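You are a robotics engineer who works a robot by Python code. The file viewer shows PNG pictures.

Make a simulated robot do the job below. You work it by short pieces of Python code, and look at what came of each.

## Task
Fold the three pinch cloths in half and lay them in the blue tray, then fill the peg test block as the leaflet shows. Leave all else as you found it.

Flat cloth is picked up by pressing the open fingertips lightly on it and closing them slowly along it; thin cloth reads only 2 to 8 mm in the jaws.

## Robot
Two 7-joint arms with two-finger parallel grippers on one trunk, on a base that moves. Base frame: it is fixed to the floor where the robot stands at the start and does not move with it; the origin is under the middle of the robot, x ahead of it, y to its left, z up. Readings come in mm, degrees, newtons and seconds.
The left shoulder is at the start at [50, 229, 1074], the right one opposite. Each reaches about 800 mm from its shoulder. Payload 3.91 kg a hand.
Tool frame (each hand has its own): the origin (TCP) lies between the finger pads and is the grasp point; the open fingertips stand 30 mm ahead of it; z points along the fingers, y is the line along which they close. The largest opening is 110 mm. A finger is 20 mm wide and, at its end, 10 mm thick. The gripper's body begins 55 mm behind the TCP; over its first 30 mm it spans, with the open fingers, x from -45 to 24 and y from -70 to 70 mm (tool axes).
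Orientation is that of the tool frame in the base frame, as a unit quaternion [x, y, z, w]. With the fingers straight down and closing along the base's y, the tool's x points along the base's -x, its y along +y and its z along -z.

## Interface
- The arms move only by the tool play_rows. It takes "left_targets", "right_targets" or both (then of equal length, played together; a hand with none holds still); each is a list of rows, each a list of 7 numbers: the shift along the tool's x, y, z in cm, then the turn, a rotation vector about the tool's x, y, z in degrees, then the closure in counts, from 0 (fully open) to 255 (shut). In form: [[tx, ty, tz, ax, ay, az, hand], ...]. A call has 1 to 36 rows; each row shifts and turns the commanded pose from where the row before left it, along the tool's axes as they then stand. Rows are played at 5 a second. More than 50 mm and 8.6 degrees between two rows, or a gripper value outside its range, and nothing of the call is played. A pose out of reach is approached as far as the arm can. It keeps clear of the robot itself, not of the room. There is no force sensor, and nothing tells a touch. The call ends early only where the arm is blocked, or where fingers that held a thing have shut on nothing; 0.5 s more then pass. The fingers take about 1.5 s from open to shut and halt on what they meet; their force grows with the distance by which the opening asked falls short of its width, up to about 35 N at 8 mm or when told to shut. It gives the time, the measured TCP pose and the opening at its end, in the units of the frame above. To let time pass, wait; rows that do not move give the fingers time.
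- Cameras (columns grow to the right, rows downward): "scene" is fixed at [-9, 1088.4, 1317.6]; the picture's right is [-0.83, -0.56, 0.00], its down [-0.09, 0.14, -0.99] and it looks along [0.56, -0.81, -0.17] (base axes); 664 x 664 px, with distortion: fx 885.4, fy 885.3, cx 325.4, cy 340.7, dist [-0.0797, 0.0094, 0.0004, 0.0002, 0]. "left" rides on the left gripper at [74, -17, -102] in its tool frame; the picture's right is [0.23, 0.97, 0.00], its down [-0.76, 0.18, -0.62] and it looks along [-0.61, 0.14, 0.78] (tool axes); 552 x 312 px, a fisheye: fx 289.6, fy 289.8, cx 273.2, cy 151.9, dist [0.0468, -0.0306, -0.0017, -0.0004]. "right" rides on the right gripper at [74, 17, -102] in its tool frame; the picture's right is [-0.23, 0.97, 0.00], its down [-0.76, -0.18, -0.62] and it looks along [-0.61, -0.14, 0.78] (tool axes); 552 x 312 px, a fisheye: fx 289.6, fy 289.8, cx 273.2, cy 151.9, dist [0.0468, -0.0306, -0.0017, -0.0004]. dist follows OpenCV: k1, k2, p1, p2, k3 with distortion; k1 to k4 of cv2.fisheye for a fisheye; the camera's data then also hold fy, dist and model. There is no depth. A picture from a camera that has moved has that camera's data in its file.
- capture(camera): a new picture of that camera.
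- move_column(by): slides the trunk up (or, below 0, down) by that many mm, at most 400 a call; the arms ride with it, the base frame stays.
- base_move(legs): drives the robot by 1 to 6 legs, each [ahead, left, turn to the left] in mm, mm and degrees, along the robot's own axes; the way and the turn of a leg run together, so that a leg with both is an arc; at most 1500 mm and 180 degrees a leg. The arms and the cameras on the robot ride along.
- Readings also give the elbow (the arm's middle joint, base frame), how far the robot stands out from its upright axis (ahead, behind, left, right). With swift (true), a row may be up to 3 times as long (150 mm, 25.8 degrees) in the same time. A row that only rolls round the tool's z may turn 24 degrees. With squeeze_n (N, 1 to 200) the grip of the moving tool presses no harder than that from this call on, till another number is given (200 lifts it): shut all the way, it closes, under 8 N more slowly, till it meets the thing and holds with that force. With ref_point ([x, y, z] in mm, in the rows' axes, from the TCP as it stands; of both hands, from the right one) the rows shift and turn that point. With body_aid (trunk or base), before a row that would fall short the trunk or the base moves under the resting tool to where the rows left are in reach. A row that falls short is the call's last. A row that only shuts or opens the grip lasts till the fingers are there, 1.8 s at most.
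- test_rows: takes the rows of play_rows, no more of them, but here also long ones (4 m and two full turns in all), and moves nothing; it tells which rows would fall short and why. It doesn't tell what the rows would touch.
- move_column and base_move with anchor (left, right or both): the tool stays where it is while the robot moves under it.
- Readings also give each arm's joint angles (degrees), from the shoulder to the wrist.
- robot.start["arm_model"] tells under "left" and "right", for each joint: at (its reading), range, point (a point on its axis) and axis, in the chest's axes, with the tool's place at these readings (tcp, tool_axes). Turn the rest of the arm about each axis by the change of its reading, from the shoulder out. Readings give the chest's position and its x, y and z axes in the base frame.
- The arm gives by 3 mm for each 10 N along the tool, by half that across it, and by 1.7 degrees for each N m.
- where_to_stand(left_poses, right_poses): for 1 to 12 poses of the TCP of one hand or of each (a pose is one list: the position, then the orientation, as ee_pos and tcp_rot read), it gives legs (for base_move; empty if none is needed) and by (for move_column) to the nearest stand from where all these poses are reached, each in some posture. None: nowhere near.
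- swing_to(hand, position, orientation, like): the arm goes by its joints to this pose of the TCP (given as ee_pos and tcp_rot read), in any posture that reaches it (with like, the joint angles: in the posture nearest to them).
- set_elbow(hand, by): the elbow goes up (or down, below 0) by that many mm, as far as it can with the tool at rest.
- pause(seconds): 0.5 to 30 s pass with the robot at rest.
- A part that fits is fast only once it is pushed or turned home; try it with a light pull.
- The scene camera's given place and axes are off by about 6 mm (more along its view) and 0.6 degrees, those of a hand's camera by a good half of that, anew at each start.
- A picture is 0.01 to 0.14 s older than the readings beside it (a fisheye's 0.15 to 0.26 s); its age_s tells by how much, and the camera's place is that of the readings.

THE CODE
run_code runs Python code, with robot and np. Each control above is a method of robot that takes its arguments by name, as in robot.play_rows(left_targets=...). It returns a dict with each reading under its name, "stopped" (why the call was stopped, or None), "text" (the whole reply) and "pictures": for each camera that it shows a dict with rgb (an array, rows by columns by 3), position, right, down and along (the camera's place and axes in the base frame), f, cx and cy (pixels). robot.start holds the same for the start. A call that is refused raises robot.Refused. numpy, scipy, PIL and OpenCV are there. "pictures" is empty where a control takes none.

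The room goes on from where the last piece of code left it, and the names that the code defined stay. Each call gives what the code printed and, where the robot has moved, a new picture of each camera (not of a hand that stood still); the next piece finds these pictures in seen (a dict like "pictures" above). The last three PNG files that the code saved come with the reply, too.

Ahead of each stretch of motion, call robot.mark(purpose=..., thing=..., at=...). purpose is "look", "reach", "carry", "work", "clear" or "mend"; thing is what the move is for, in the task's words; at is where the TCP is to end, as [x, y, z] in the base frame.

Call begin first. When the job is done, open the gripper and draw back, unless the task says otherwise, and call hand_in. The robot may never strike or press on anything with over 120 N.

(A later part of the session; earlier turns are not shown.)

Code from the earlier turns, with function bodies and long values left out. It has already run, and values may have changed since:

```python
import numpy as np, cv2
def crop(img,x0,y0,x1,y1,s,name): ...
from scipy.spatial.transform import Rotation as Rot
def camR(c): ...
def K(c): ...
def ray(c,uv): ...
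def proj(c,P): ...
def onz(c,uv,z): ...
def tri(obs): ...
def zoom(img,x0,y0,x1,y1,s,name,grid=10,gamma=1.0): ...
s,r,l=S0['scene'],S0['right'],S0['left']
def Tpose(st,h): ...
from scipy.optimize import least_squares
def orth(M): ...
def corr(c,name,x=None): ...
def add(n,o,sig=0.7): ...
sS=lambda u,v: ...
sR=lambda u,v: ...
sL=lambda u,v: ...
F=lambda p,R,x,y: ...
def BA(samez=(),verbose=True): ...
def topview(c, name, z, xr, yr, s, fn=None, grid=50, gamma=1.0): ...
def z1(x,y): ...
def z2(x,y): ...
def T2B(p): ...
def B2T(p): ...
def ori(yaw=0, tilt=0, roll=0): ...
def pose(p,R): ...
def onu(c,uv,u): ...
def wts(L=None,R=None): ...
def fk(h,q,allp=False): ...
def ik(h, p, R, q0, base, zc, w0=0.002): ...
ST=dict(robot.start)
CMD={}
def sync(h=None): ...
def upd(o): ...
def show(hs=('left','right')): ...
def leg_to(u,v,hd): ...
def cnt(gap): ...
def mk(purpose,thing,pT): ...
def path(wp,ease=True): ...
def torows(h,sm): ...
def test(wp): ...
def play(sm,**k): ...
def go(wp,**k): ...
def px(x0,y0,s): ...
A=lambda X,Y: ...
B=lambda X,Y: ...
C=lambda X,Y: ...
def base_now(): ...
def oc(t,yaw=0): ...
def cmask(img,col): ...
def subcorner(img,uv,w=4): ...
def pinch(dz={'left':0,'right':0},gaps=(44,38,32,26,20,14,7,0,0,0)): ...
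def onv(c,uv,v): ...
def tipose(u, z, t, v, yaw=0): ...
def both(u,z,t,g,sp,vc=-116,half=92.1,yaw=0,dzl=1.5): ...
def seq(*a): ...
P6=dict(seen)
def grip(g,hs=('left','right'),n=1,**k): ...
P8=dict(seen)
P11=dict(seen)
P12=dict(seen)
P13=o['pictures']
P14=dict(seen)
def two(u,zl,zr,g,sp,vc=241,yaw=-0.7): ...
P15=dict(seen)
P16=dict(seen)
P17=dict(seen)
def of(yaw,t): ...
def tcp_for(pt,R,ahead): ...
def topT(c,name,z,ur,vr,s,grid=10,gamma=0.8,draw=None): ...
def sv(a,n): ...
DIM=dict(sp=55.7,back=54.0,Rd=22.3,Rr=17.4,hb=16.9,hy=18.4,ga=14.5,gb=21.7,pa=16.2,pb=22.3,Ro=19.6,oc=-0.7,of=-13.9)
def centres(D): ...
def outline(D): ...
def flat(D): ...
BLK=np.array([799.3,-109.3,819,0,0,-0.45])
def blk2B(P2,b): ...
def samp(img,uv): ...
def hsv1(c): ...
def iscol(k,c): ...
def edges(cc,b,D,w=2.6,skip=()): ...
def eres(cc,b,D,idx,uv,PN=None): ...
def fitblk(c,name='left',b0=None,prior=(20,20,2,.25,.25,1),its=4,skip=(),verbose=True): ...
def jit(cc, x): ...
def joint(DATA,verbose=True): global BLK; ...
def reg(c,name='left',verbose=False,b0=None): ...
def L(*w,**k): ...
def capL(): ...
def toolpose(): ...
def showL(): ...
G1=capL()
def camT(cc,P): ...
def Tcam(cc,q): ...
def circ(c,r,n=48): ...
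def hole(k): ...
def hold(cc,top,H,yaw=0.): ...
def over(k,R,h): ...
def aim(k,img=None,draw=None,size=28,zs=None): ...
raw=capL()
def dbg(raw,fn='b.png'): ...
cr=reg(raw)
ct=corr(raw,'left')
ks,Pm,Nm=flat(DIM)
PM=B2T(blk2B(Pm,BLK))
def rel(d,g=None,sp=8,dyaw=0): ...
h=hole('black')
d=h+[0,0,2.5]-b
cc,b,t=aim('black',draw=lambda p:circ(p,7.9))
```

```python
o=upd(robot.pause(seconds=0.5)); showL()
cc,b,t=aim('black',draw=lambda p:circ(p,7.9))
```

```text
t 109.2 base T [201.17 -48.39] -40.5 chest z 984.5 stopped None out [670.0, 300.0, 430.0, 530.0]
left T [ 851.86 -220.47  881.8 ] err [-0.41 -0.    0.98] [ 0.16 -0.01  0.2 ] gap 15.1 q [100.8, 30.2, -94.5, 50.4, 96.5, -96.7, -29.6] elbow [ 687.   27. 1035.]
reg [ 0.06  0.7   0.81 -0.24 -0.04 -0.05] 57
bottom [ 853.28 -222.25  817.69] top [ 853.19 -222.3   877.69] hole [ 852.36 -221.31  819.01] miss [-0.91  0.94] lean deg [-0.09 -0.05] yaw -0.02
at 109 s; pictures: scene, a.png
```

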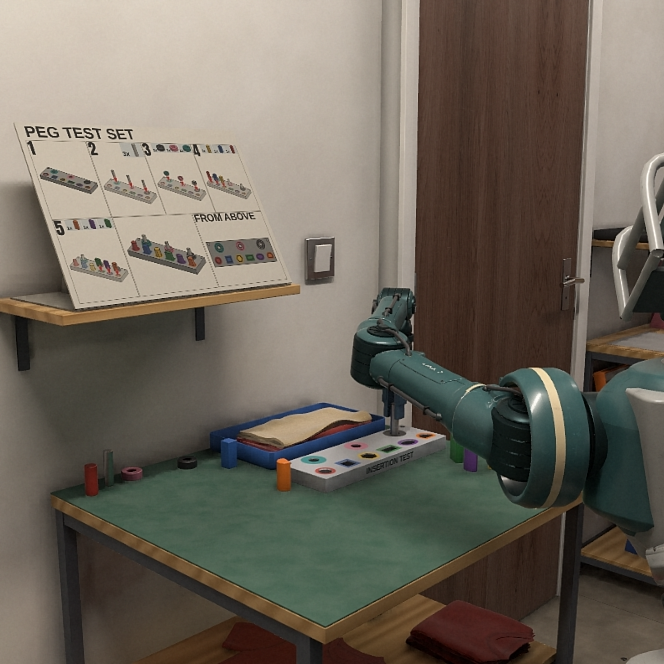

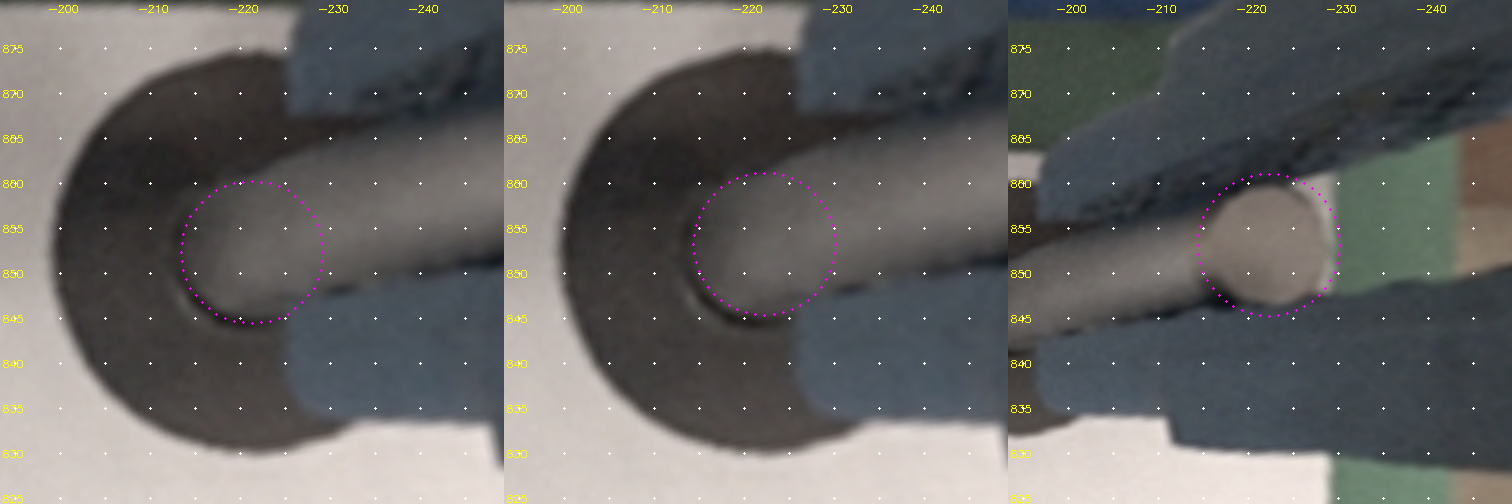

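```python
def LS(*w,rest=1,**k):
    sm=path({'left':list(w)}); sm['left']+= [sm['left'][-1]]*0
    p,R,g=sm['left'][-1]
    for i in range(rest): sm['left'].append((p+[0,0,-0.002*(i+1)],R,g))
    return play(sm,**k)
mk('work','steel pin',rel([-0.9,0.9,-18.5])[0])
o=LS(rel([-0.9,0.9,-1],0,3),rel([-0.9,0.9,-18.5],0,5)); showL()
cc,b,t=aim('black',draw=lambda p:circ(p,7.9))
```

```text
t 110.7 base T [201.17 -48.39] -40.5 chest z 985.0 stopped None out [660.0, 300.0, 440.0, 530.0]
left T [ 850.56 -219.97  866.5 ] err [-0.8  -0.39  4.18] [-0.01 -0.16  0.2 ] gap 15.1 q [100.1, 31.0, -96.6, 52.2, 97.6, -94.2, -28.8] elbow [ 688.   32. 1031.]
reg [ 0.16  0.51  0.61 -0.25  0.01 -0.02] 54
bottom [ 852.16 -222.01  802.19] top [ 852.03 -221.92  862.19] hole [ 852.36 -221.31  819.01] miss [0.2 0.7] lean deg [-0.13  0.09] yaw 0.03
at 111 s; pictures: scene, left, a.png
```

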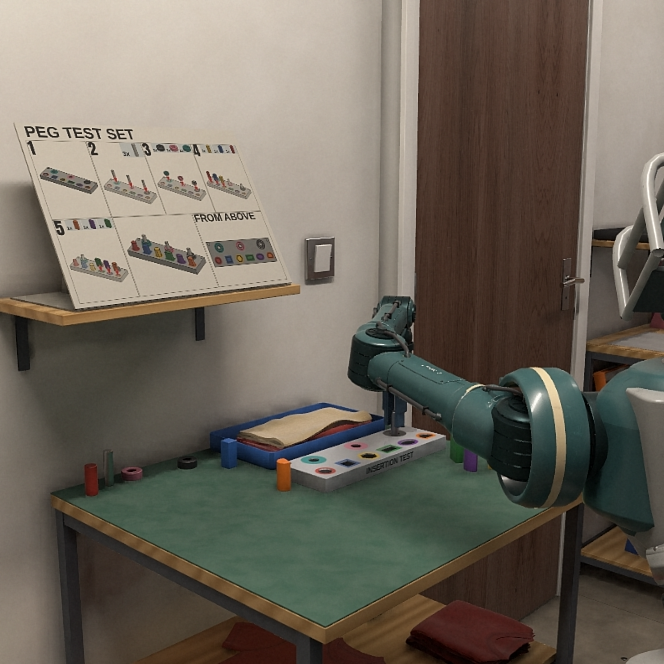

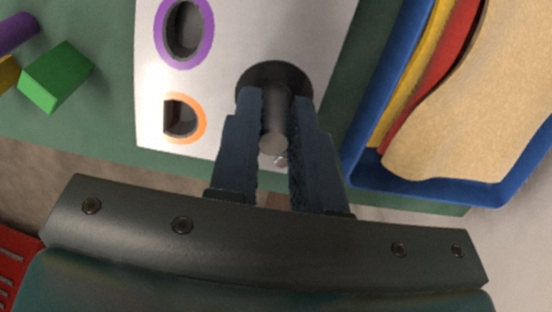

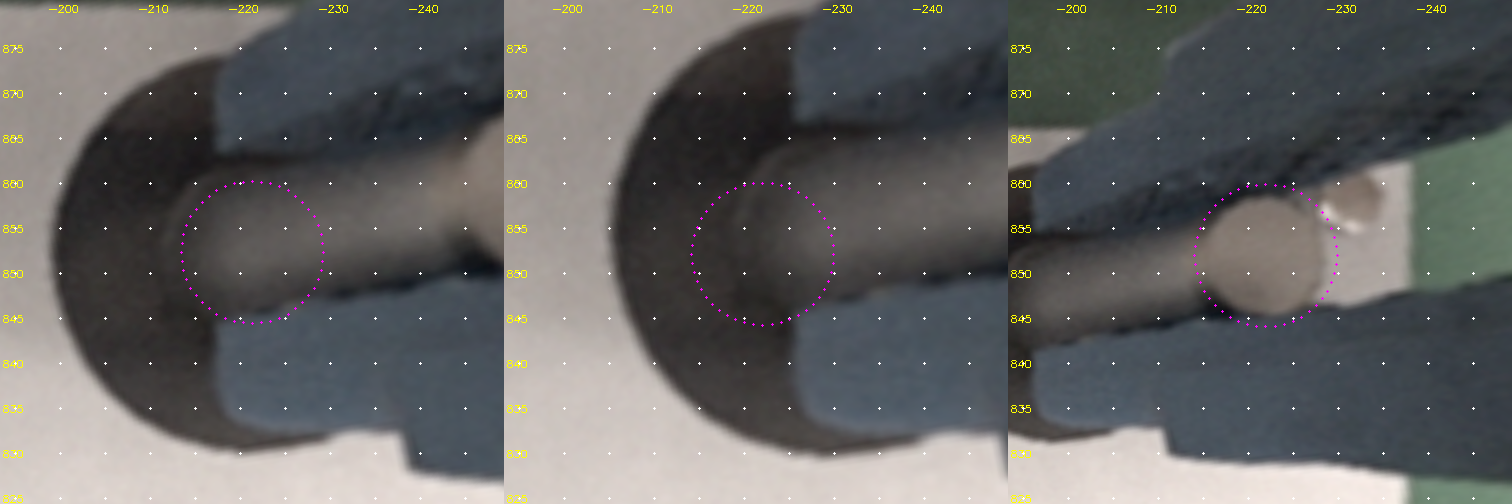

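```python
mk('work','steel pin',rel([0,0,-4])[0])
o=LS(rel([-0.3,0,-4],0,3)); showL(); cc,b,t=aim('black')
o=LS(rel([0,0,10.5],0,5)); showL(); cc,b,t=aim('black',draw=lambda p:circ(p,7.9))
```

```text
t 111.6 base T [201.17 -48.39] -40.5 chest z 985.0 stopped None out [660.0, 300.0, 440.0, 530.0]
left T [ 850.35 -219.9   866.5 ] err [-0.71 -0.32  8.18] [-0.19 -0.31  0.2 ] gap 15.1 q [100.0, 31.0, -96.5, 52.3, 97.4, -94.1, -28.8] elbow [ 688.   32. 1031.]
reg [ 0.21  0.61  0.64 -0.24  0.04 -0.04] 54
bottom [ 852.15 -222.06  802.11] top [ 851.86 -221.94  862.11] hole [ 852.36 -221.31  819.01] miss [0.22 0.74] lean deg [-0.28  0.11] yaw 0.03
t 112.7 base T [201.17 -48.39] -40.5 chest z 984.8 stopped None out [660.0, 300.0, 430.0, 530.0]
left T [ 851.06 -219.89  869.4 ] err [-0.01 -0.32  0.59] [ 0.16 -0.01  0.2 ] gap 15.1 q [100.3, 30.9, -96.2, 51.9, 97.4, -94.8, -29.0] elbow [ 688.   32. 1032.]
reg [-0.09  0.67 -1.41 -0.28  0.03 -0.01] 56
bottom [ 852.01 -221.72  802.93] top [ 852.   -221.7   862.93] hole [ 852.36 -221.31  819.01] miss [0.36 0.4 ] lean deg [-0.01  0.01] yaw -0.01
at 113 s; pictures: scene, a.png
```

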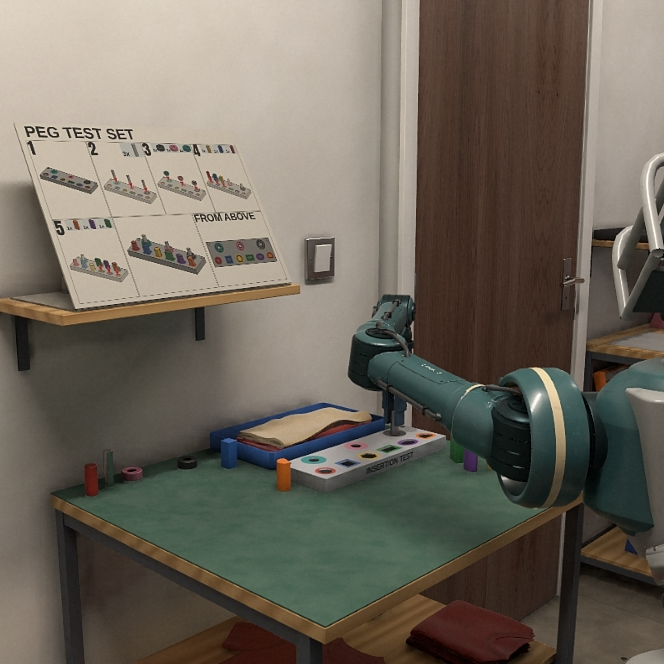

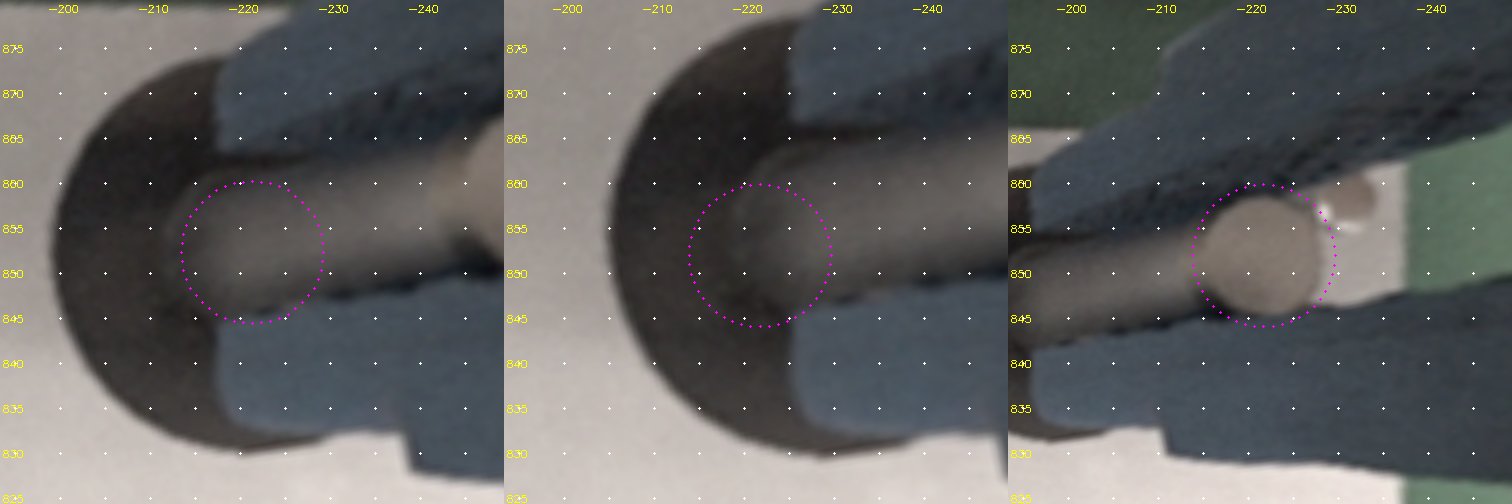

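```python
mk('work','steel pin',rel([0,0,-4.5])[0])
o=L(rel([0,0,-4.5],0,4))
mk('clear','steel pin',rel([0,0,45])[0])
o=grip(28,('left',))
R=oc(0,0); p=B2T(CMD['left'][0])
mk('reach','second steel pin',(571,-214.5,859))
o=LS((p+[0,0,34],R,34,18),(p+[-30,0,48],R,36,30),((590,-214.5,905),R,36,42),((571.5,-214.5,885),R,36,18),((571.5,-214.5,859),R,36,12)); showL()
G0=capL(); cg=reg(G0,verbose=True)
sv(topT(cg,None,854,(550,595),(-240,-190),14,grid=5),'a.png')
```

```text
t 117.5 base T [201.17 -48.39] -40.5 chest z 984.8 stopped None out [450.0, 300.0, 460.0, 530.0]
left T [ 570.31 -214.37  859.3 ] err [-1.19  0.13  0.3 ] [-0.16  0.01  0.2 ] gap 36.1 q [104.7, 36.2, -94.5, 114.0, 102.4, -88.9, 27.3] elbow [ 690.   62. 1050.]
reg [ 1.07  1.76  0.18 -0.07 -0.22  0.03] 55
at 118 s; pictures: scene, left, a.png
```

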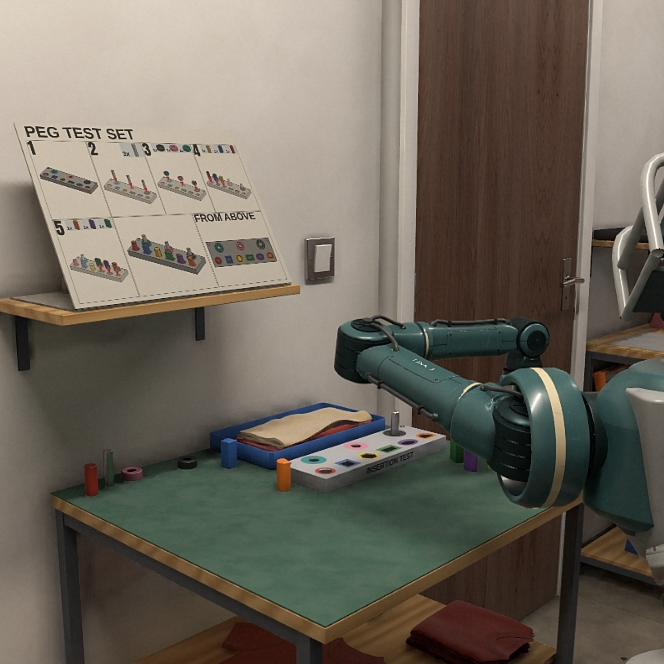

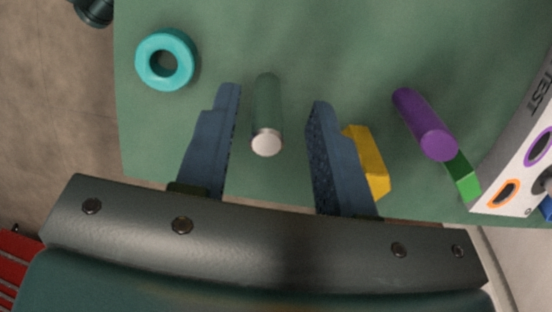

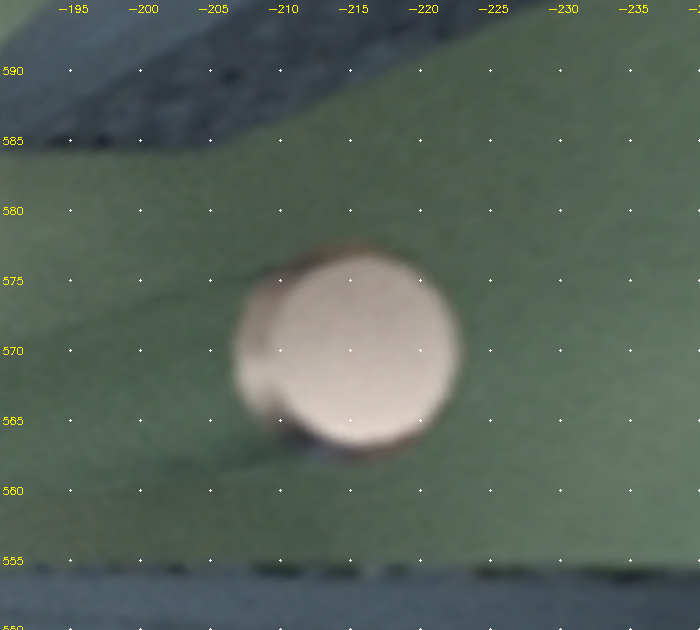

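```python
def rest(n=1): 
    p,R,g=CMD['left']; return play({'left':[(p+[0,0,-0.002*(i+1)],R,g) for i in range(n)]})
p,R,_=CMD['left']; o=play({'left':[(p,R,255.),(p+[0,0,-.002],R,255.)]}); showL()
G1=capL(); cg=jit(corr(G1,'left'),np.array([1,1.3,-1.4,-.3,-.05,0]))
def fitcirc(cc,z,c0,r0,sign=-1,w=1.5,arc=None):
    # edge of a disc in the plane z: strongest brightness step along the radius
    c=np.array(c0,float); r=r0
    for it in range(3):
        th=np.arange(60)*2*np.pi/60
        if arc is not None: th=np.radians(np.linspace(arc[0],arc[1],40))
        t=np.linspace(-w,w,31); N=np.c_[np.cos(th),np.sin(th)]
        Q=c+N[:,None]*(r+t)[None,:,None]; uv=proj(cc,T2B(np.c_[Q.reshape(-1,2),np.full(Q.size//2,z)])).reshape(len(th),-1,2)
        col=samp(cc['rgb'],uv); g=np.linalg.norm(col[:,4:]-col[:,:-4],axis=-1); j=g.argmax(1); wt=g.max(1); rr=r+t[j+2]
        Pp=c+N*rr[:,None]
        o=least_squares(lambda x:(np.linalg.norm(Pp-x[:2],axis=1)-x[2])/.15*np.minimum(wt/np.median(wt),1),np.r_[c,r],loss='cauchy'); c,r=o.x[:2],o.x[2]
    return c,r
c,r=fitcirc(cg,854,(572.3,-216),6.65); print(c,r)
print('first pin',fitcirc(reg(capL()) if False else cg,854,c,r))
sv(np.hstack([topT(cg,None,854,(550,595),(-240,-190),14,grid=5,draw=[circ(c,r)]),topT(cg,None,795.2,(550,595),(-240,-190),14,grid=5,gamma=.6,draw=[circ(c,7.9)])]),'a.png')
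```

```text
t 118.5 base T [201.17 -48.39] -40.5 chest z 984.8 stopped None out [450.0, 300.0, 460.0, 530.0]
left T [ 570.39 -214.26  859.1 ] err [-1.11  0.24  0.1 ] [-0.16  0.01  0.2 ] gap 15.1 q [104.7, 36.2, -94.5, 114.0, 102.4, -88.9, 27.3] elbow [ 690.   62. 1050.]
[ 572.72 -216.38] 6.620743133730641
first pin (array([ 572.71, -216.37]), np.float64(6.621133103590264))
at 119 s; pictures: scene, left, a.png
```

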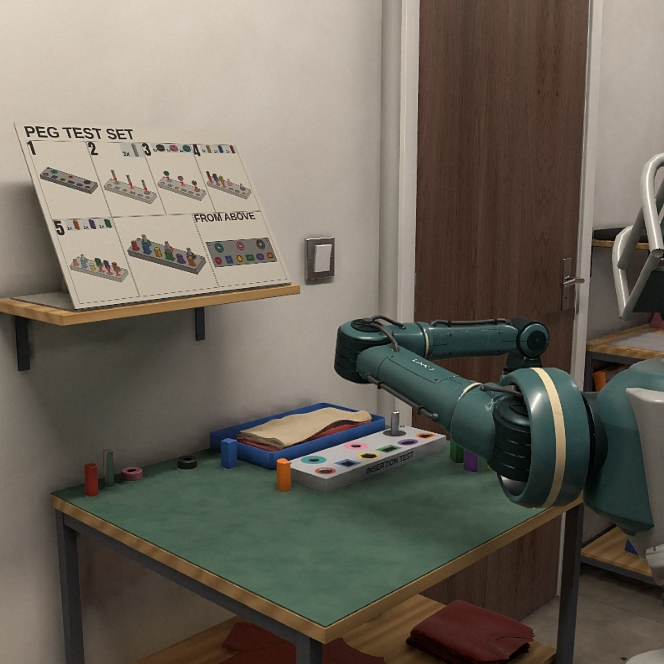

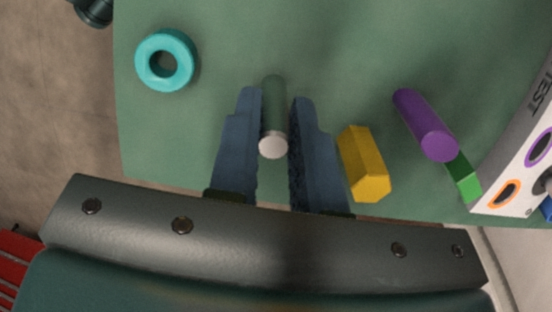

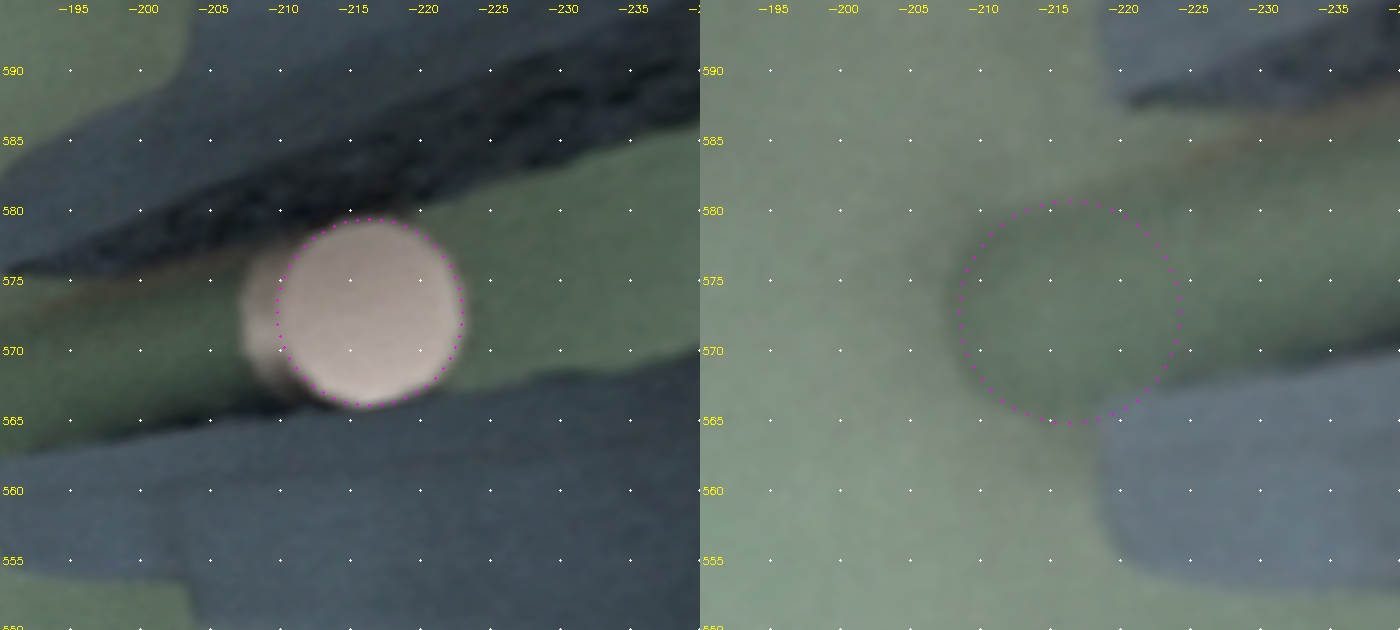

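```python
hold(cg,(572.7,-216.2,854),60)
R=oc(0,0); tg=over('pink',R,7)+[1,0,0]; p=B2T(CMD['left'][0])
mk('carry','second steel pin',tg)
o=LS((p+[1,2,22],R,0,18),((625,-170,902),R,0,32),(tg+[-15,-3,11],R,0,40),(tg,R,0,10),rest=2); showL()
cc,b,t=aim('pink',draw=lambda p:circ(p,7.9))
```

```text
bottom in tool [-1.76  2.29 65.11]
t 121.4 base T [201.17 -48.39] -40.5 chest z 984.5 stopped None out [590.0, 300.0, 520.0, 530.0]
left T [ 852.39 -107.56  892.  ] err [-0.21  0.43  0.96] [-0.02 -0.32  0.04] gap 15.1 q [104.3, 51.3, -94.9, 72.4, 96.4, -98.5, -28.7] elbow [ 691.  142. 1035.]
reg [-0.91 -0.13  0.17 -0.17  0.   -0.  ] 92
bottom [ 852.87 -110.62  828.15] top [ 852.7  -110.99  888.15] hole [ 853.89 -109.75  818.94] miss [1.02 0.87] lean deg [-0.16 -0.35] yaw -0.05
at 121 s; pictures: scene, left, a.png
```

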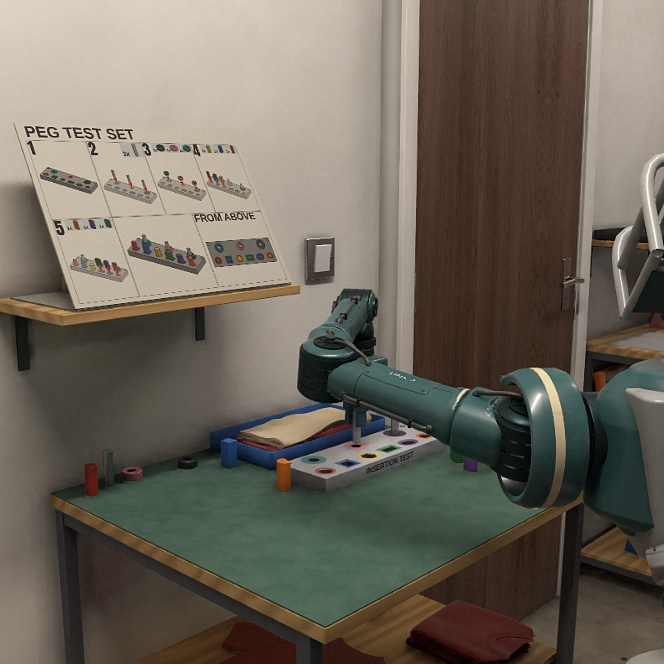

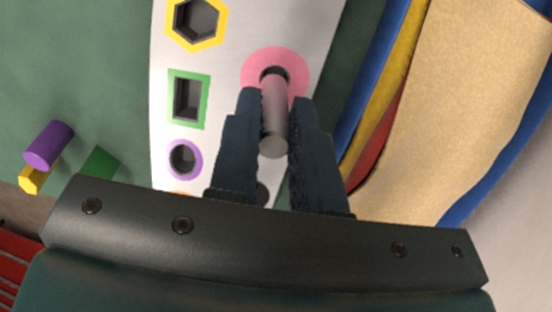

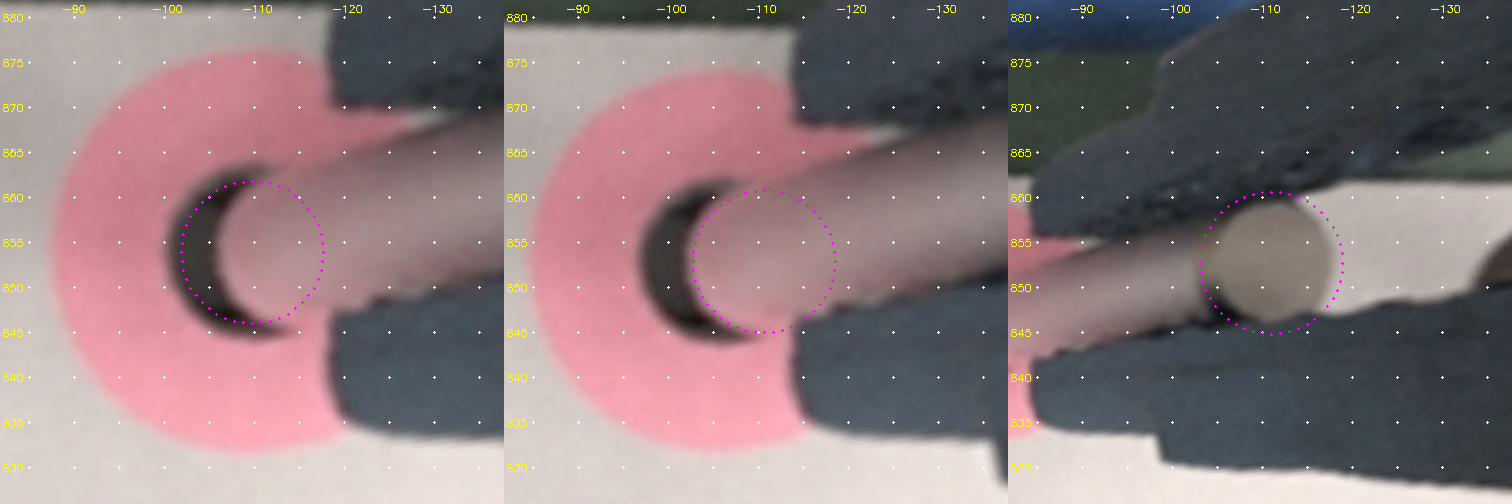

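```python
def insert(k,thing,b,bias=(0,0),dyaw=0,floor=802.,extra=2.0,draw=None):
    h=hole(k); d=(h-b)[:2]+bias
    mk('work',thing,rel([d[0],d[1],floor-b[2]])[0])
    o=LS(rel([d[0],d[1],821-b[2]],0,4,dyaw),rel([d[0],d[1],814-b[2]],0,4,dyaw),rel([d[0],d[1],floor-extra-b[2]],0,6,dyaw)); showL()
    return aim(k,draw=draw)
cc,b,t=insert('pink','second steel pin',b,bias=(-.1,-.3),draw=lambda p:circ(p,7.9))
```

```text
t 123.1 base T [201.17 -48.39] -40.5 chest z 984.6 stopped None out [590.0, 300.0, 520.0, 530.0]
left T [ 852.88 -107.49  865.7 ] err [-0.64 -0.06  2.82] [-0.19 -0.31  0.2 ] gap 15.1 q [101.3, 52.1, -95.0, 73.7, 95.3, -95.5, -28.3] elbow [ 693.  146. 1023.]
reg [-0.29  0.29  0.75 -0.28 -0.02 -0.07] 65
bottom [ 854.1  -110.35  802.51] top [ 853.8  -110.53  862.51] hole [ 853.89 -109.75  818.94] miss [-0.21  0.59] lean deg [-0.29 -0.18] yaw -0.09
at 123 s; pictures: scene, left, a.png
```

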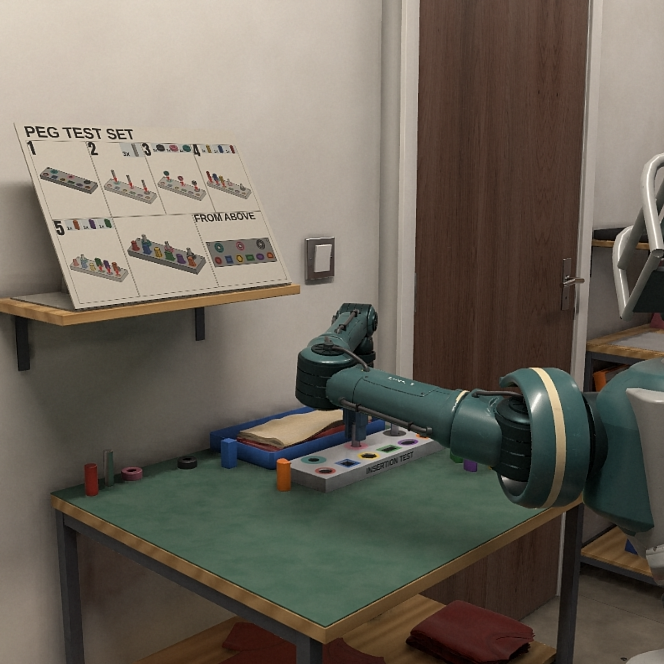

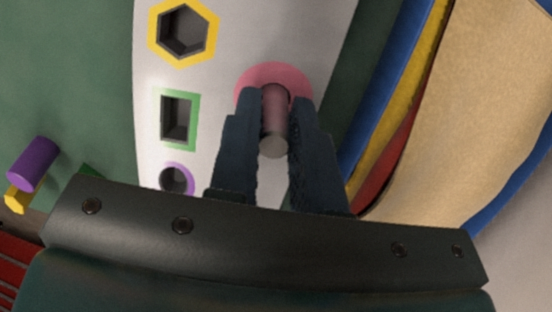

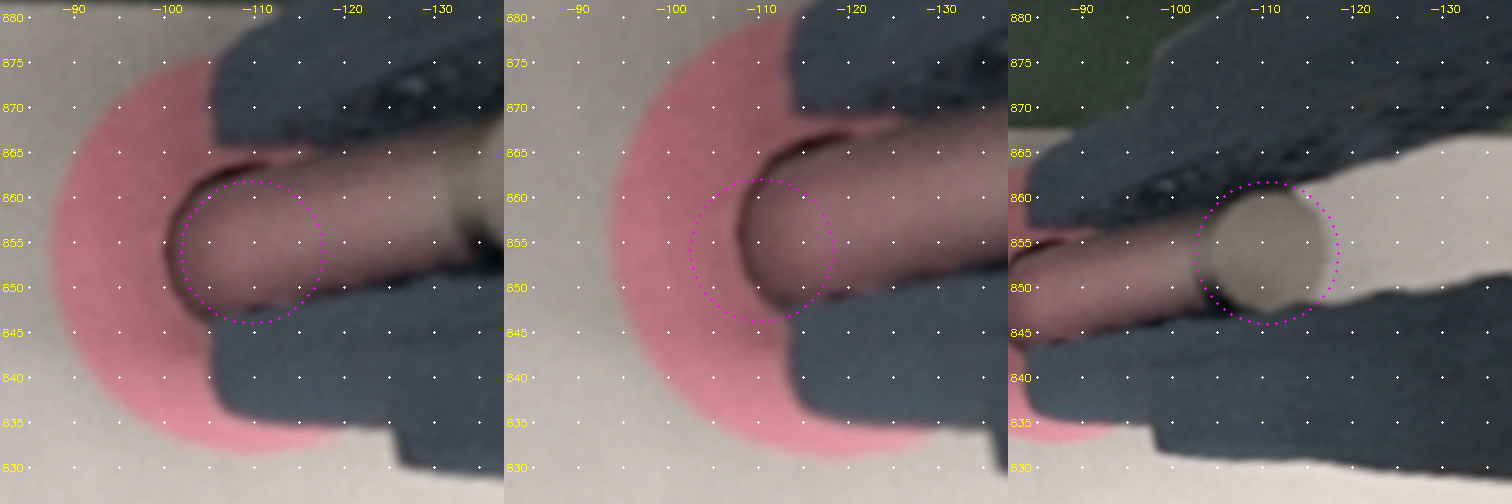

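```python
sc_=corr(s,'scene')
l14=corr(P14['left'],'left'); l13=corr(P13['left'],'left'); l17=corr(P17['left'],'left')
sv(np.vstack([np.hstack([topT(x,None,z,(1010,1110),(210,360),3) for z in (854,843,807)]) for x in (l14,l13,sc_)]),'a.png')
l12=reg(P12['left']); l16=reg(P16['left']); l8=reg(P8['left']); l11=reg(P11['left'])
sv(np.vstack([np.hstack([topT(x,None,807,(1010,1080),(100,170),4),topT(x,None,843,(950,1020),(50,120),4),topT(x,None,843,(805,875),(58,128),4)]) for x in (l12,l16,l8,l11)]),'b.png')
l6=corr(P6['left'],'left')
zoom(P6['left']['rgb'],400,0,552,230,5,'c.png',gamma=.6)
```

```text
Traceback (most recent call last):
  File "code66", line 3, in <module>
    l14=corr(P14['left'],'left'); l13=corr(P13['left'],'left'); l17=corr(P17['left'],'left')
                                           ~~~^^^^^^^^
KeyError: 'left'
at 123 s; pictures: none, as the robot has not moved
```

```python
l14=corr(P14['left'],'left'); l15=corr(P15['left'],'left')
sv(np.vstack([np.hstack([topT(x,None,z,(1010,1110),(210,360),3) for z in (854,843,807)]) for x in (l14,l15,sc_)]),'a.png')
l12=reg(P12['left']); l16=reg(P16['left']); l8=reg(P8['left']); l11=reg(P11['left'])
sv(np.vstack([np.hstack([topT(x,None,807,(1010,1080),(100,170),4),topT(x,None,843,(950,1020),(50,120),4),topT(x,None,843,(805,875),(58,128),4)]) for x in (l12,l16,l8,l11)]),'b.png')
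l6=corr(P6['left'],'left')
zoom(P6['left']['rgb'],400,0,552,230,5,'c.png',gamma=.6)
```

```text
at 123 s; pictures: a.png, b.png, c.png
```

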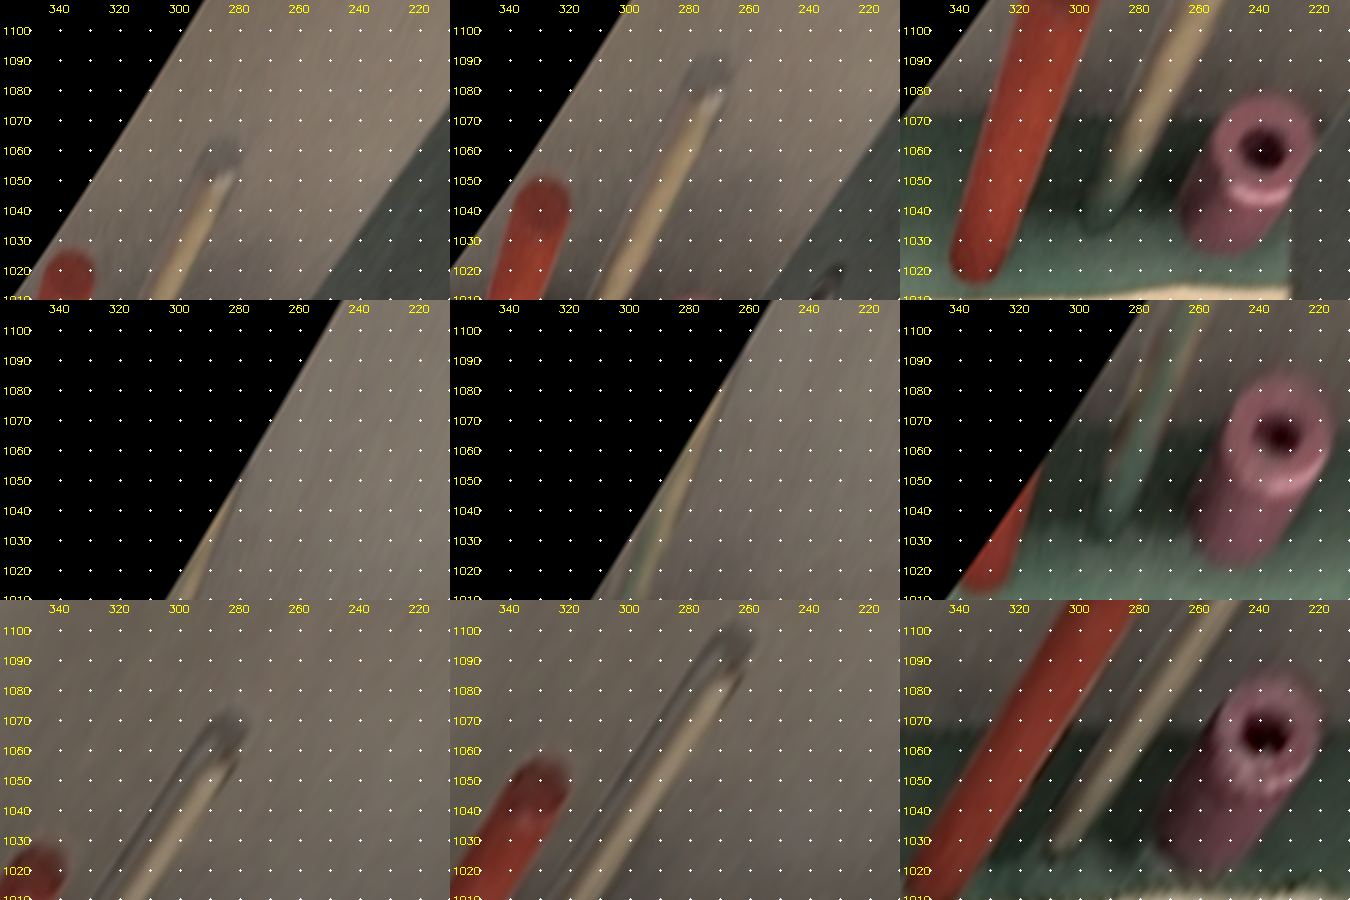

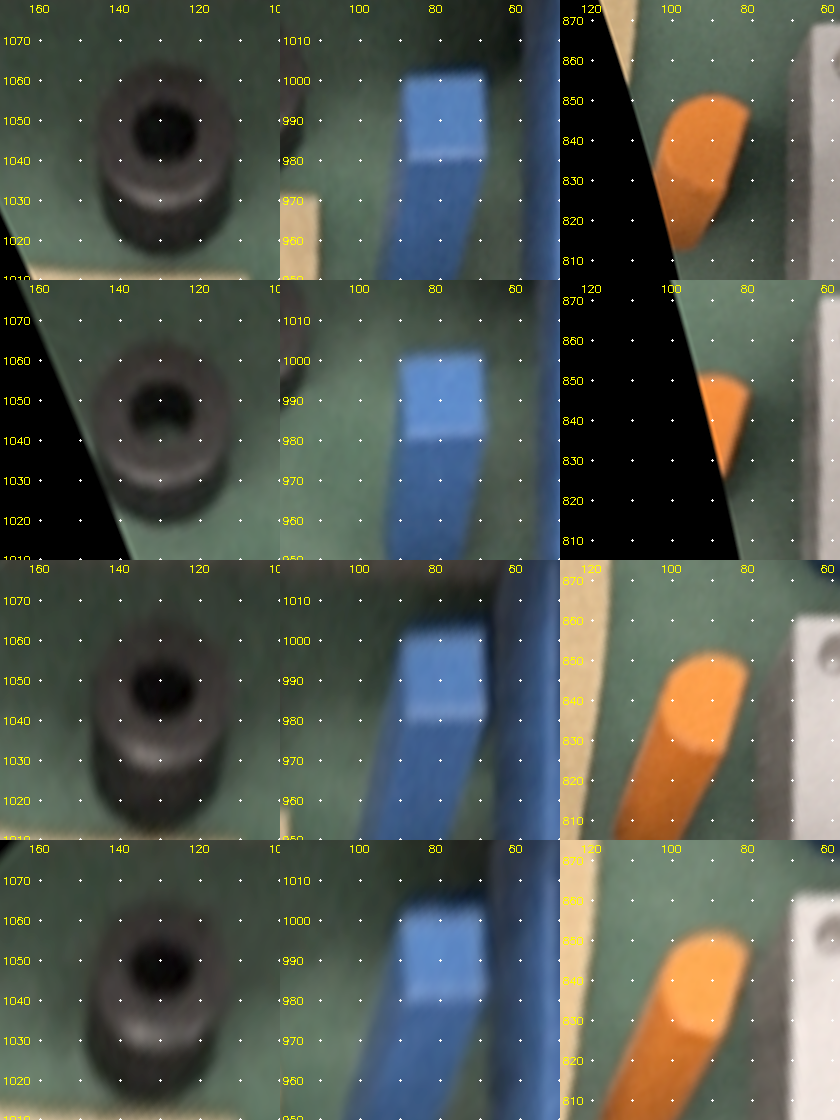

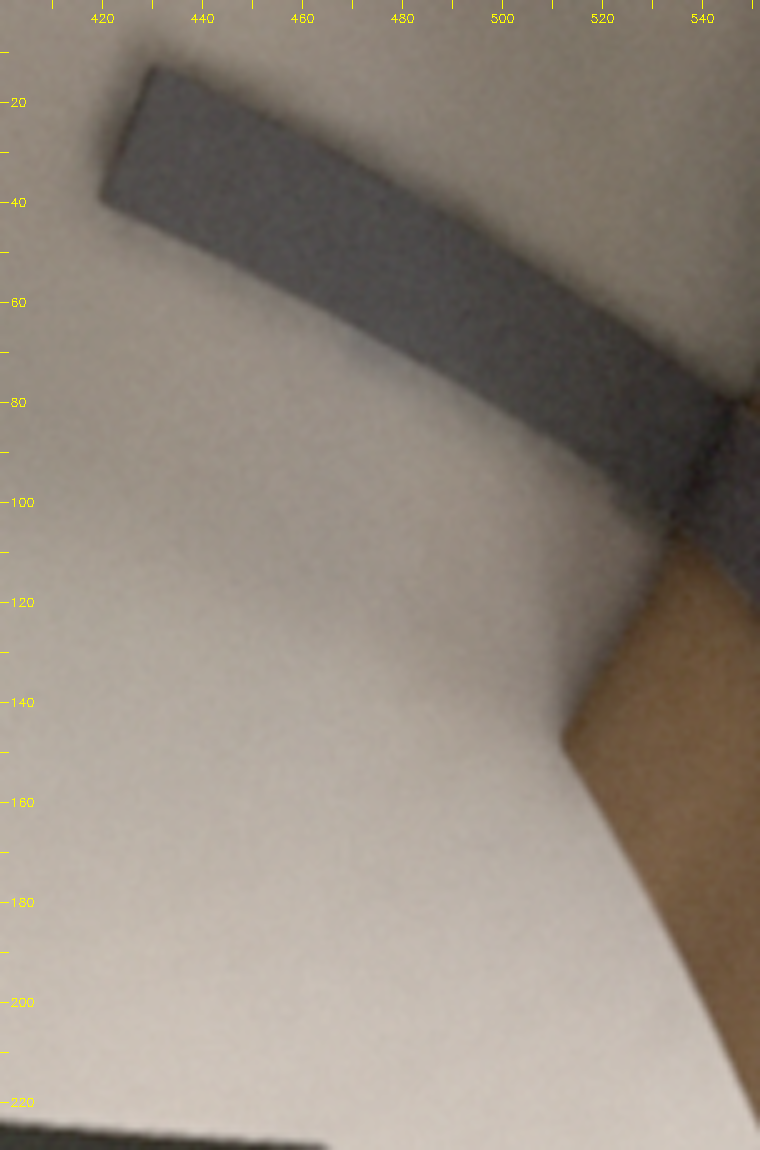

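```python
Pb_,e=tri([(l6,(419,39.5)),(sc_,(204,339))]); print(B2T(Pb_),e)
uw=B2T(Pb_)[0]
print('shelf back right corner',onu(l6,(512,148),uw+4),'bracket top',onu(l6,(534,104),uw))
zs=onu(l6,(512,148),uw+4)[2]
print('front',B2T(onz(sc_,(62,325),zs)),B2T(onz(sc_,(299.5,293),zs)))
pinA=np.array([1057,287,854.])
RA=of(18,38); gA=tcp_for(pinA+[0,0,-16],RA,16)
print(gA)
p=B2T(CMD['left'][0])
wpA={'left':[(p+[0,0,38],oc(0,0),34,18),((850,-60,915),ori(5,8,110),36,35),((900,150,905),ori(14,28,160),36,35),(gA+[-42,-14,42],RA,36,30)]}
test(wpA)
```

```text
[1120.03   25.91 1002.51] [array([-1. , -1.4]), array([ 0.3, -0.5])]
shelf back right corner [1124.03  -15.75 1112.39] bracket top [1120.03   24.39 1104.77]
front [ 879.69  464.83 1112.39] [ 875.85   16.24 1112.39]
[1047.63  283.96  850.61]
rows 19
every row is in reach
at 123 s; pictures: scene
```

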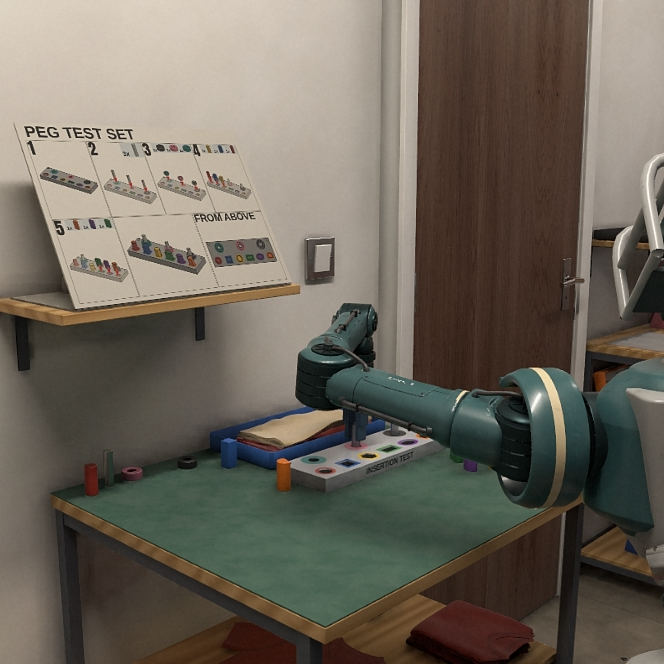

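```python
p=B2T(CMD['left'][0]); hv=gA-B2T(RA.apply([0,0,38]))
w=[(p+[0,0,36],oc(0,0),32,18),((822,-70,908),ori(4,12,108),36,35),((862,125,897),ori(13,32,162),36,35),(hv,RA,40,28)]
test({'left':w})
mk('clear','second steel pin',p+[0,0,36])
o=grip(28,('left',))
mk('reach','third steel pin',hv)
o=LS(*w,rest=2); showL()
GA=capL(); ca=corr(GA,'left')
sv(np.hstack([topT(ca,None,z,(1010,1110),(210,360),3.4) for z in (854,843,807)]),'a.png')
```

```text
rows 22
every row is in reach
t 128.6 base T [201.17 -48.39] -40.5 chest z 984.3 stopped None out [460.0, 300.0, 810.0, 530.0]
left T [1024.16  277.14  881.5 ] err [-1.22  0.42  0.95] [-0.05 -0.07  0.13] gap 40.1 q [105.5, 84.8, -97.9, 60.9, 65.5, -65.9, -142.7] elbow [621. 303. 994.]
at 129 s; pictures: scene, left, a.png
```

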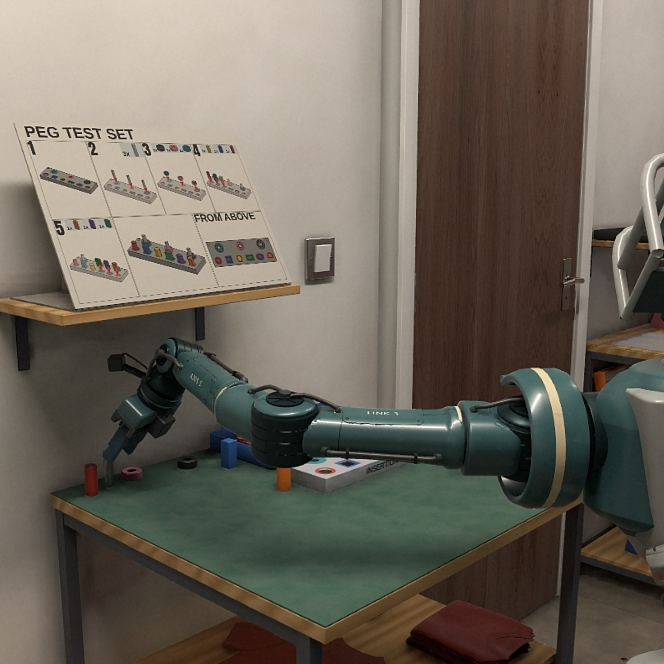

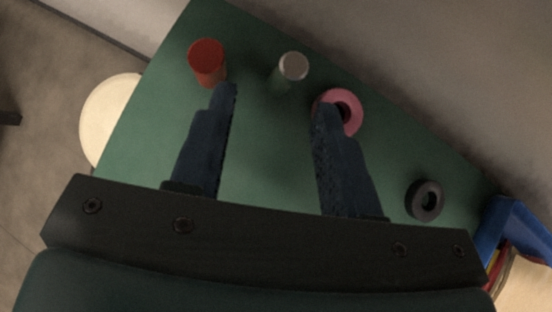

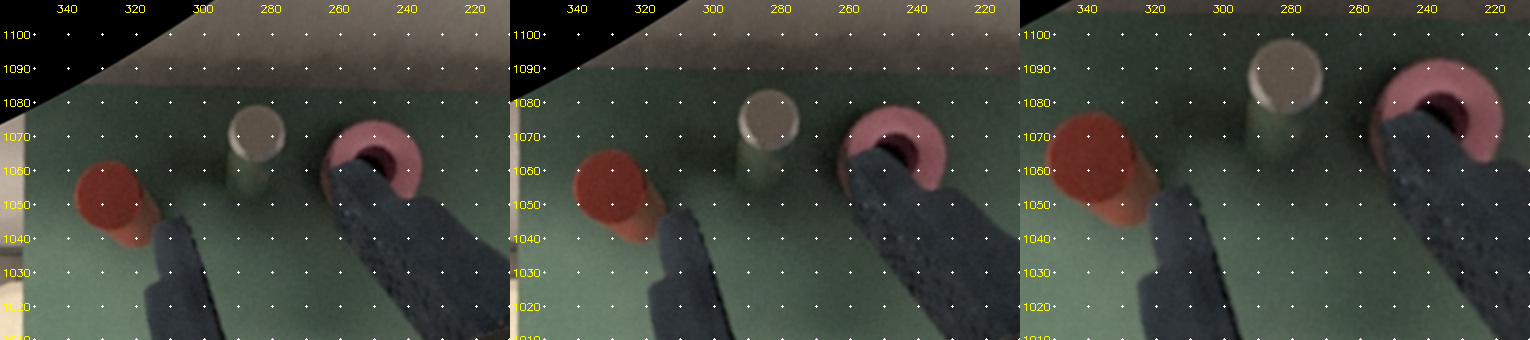

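```python
cA,rA=fitcirc(ca,854,(1071,284.5),6.7); print('pin',cA,rA)
print('red',fitcirc(ca,843,(1055.5,331),10.3))
print('black',fitcirc(ca,807,(1049,129),17.5,w=3), 'pink',fitcirc(ca,807,(1075,236),17.8,w=2,arc=(-120,50)))
print('cam',B2T(ca['position']))
sv(np.hstack([topT(ca,None,807,(1000,1130),(20,170),5,gamma=.6),topT(ca,None,794,(1000,1130),(200,400),5,gamma=.6)]),'a.png')
```

```text
pin [1070.81  284.55] 8.31540791771277
red (array([1055.18,  330.8 ]), np.float64(10.80594831919622))
black (array([1048.57,  130.9 ]), np.float64(17.681124216483635)) pink (array([1074.17,  236.66]), np.float64(18.304392583014792))
cam [1017.44  292.79 1003.18]
at 129 s; pictures: a.png
```

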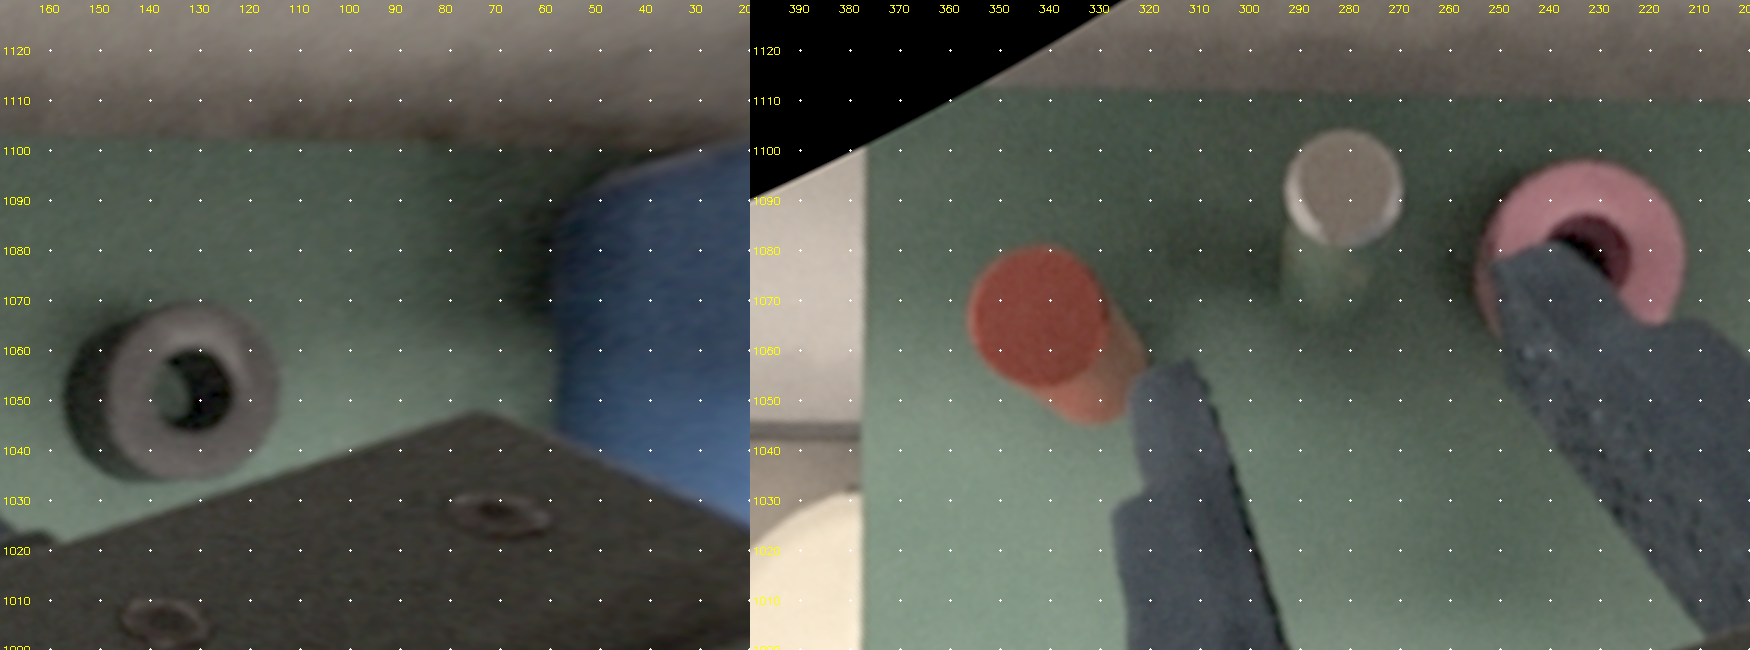

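```python
pinA=np.array([1070,284.8,856.]); gA=tcp_for(pinA+[0,0,-16],RA,16)+[0.8,-0.5,-0.8]
mk('reach','third steel pin',gA)
o=LS((gA-B2T(RA.apply([0,0,22])),RA,31,12),(gA,RA,31,10),rest=2); showL()
G0=capL(); c0=corr(G0,'left')
for z in (852,856,860):
    a,ra=fitcirc(ca,z,B2T(onz(ca,proj(ca,T2B([*cA,854])),z))[:2],8.2); b_,rb=fitcirc(c0,z,(1070,284.8),8.0); print(z,a,ra,b_,rb)
sv(topT(c0,None,856,(1040,1100),(250,320),10,grid=5,gamma=.6),'a.png')
```

```text
t 130.3 base T [201.17 -48.39] -40.5 chest z 984.7 stopped None out [480.0, 300.0, 840.0, 530.0]
left T [1060.33  281.43  853.1 ] err [-1.1   0.17  1.3 ] [-0.05 -0.07  0.13] gap 30.0 q [102.0, 76.0, -104.1, 43.9, 75.2, -56.6, -148.9] elbow [ 649.  264. 1000.]
852 [1071.52  284.45] 8.42972074202111 [1069.2   283.48] 8.404718274378666
856 [1070.09  284.68] 8.200476293415242 [1068.71  283.92] 8.128085829588757
860 [1068.66  284.9 ] 7.98630382513692 [1068.22  284.36] 7.853763774295405
at 130 s; pictures: scene, left, a.png
```

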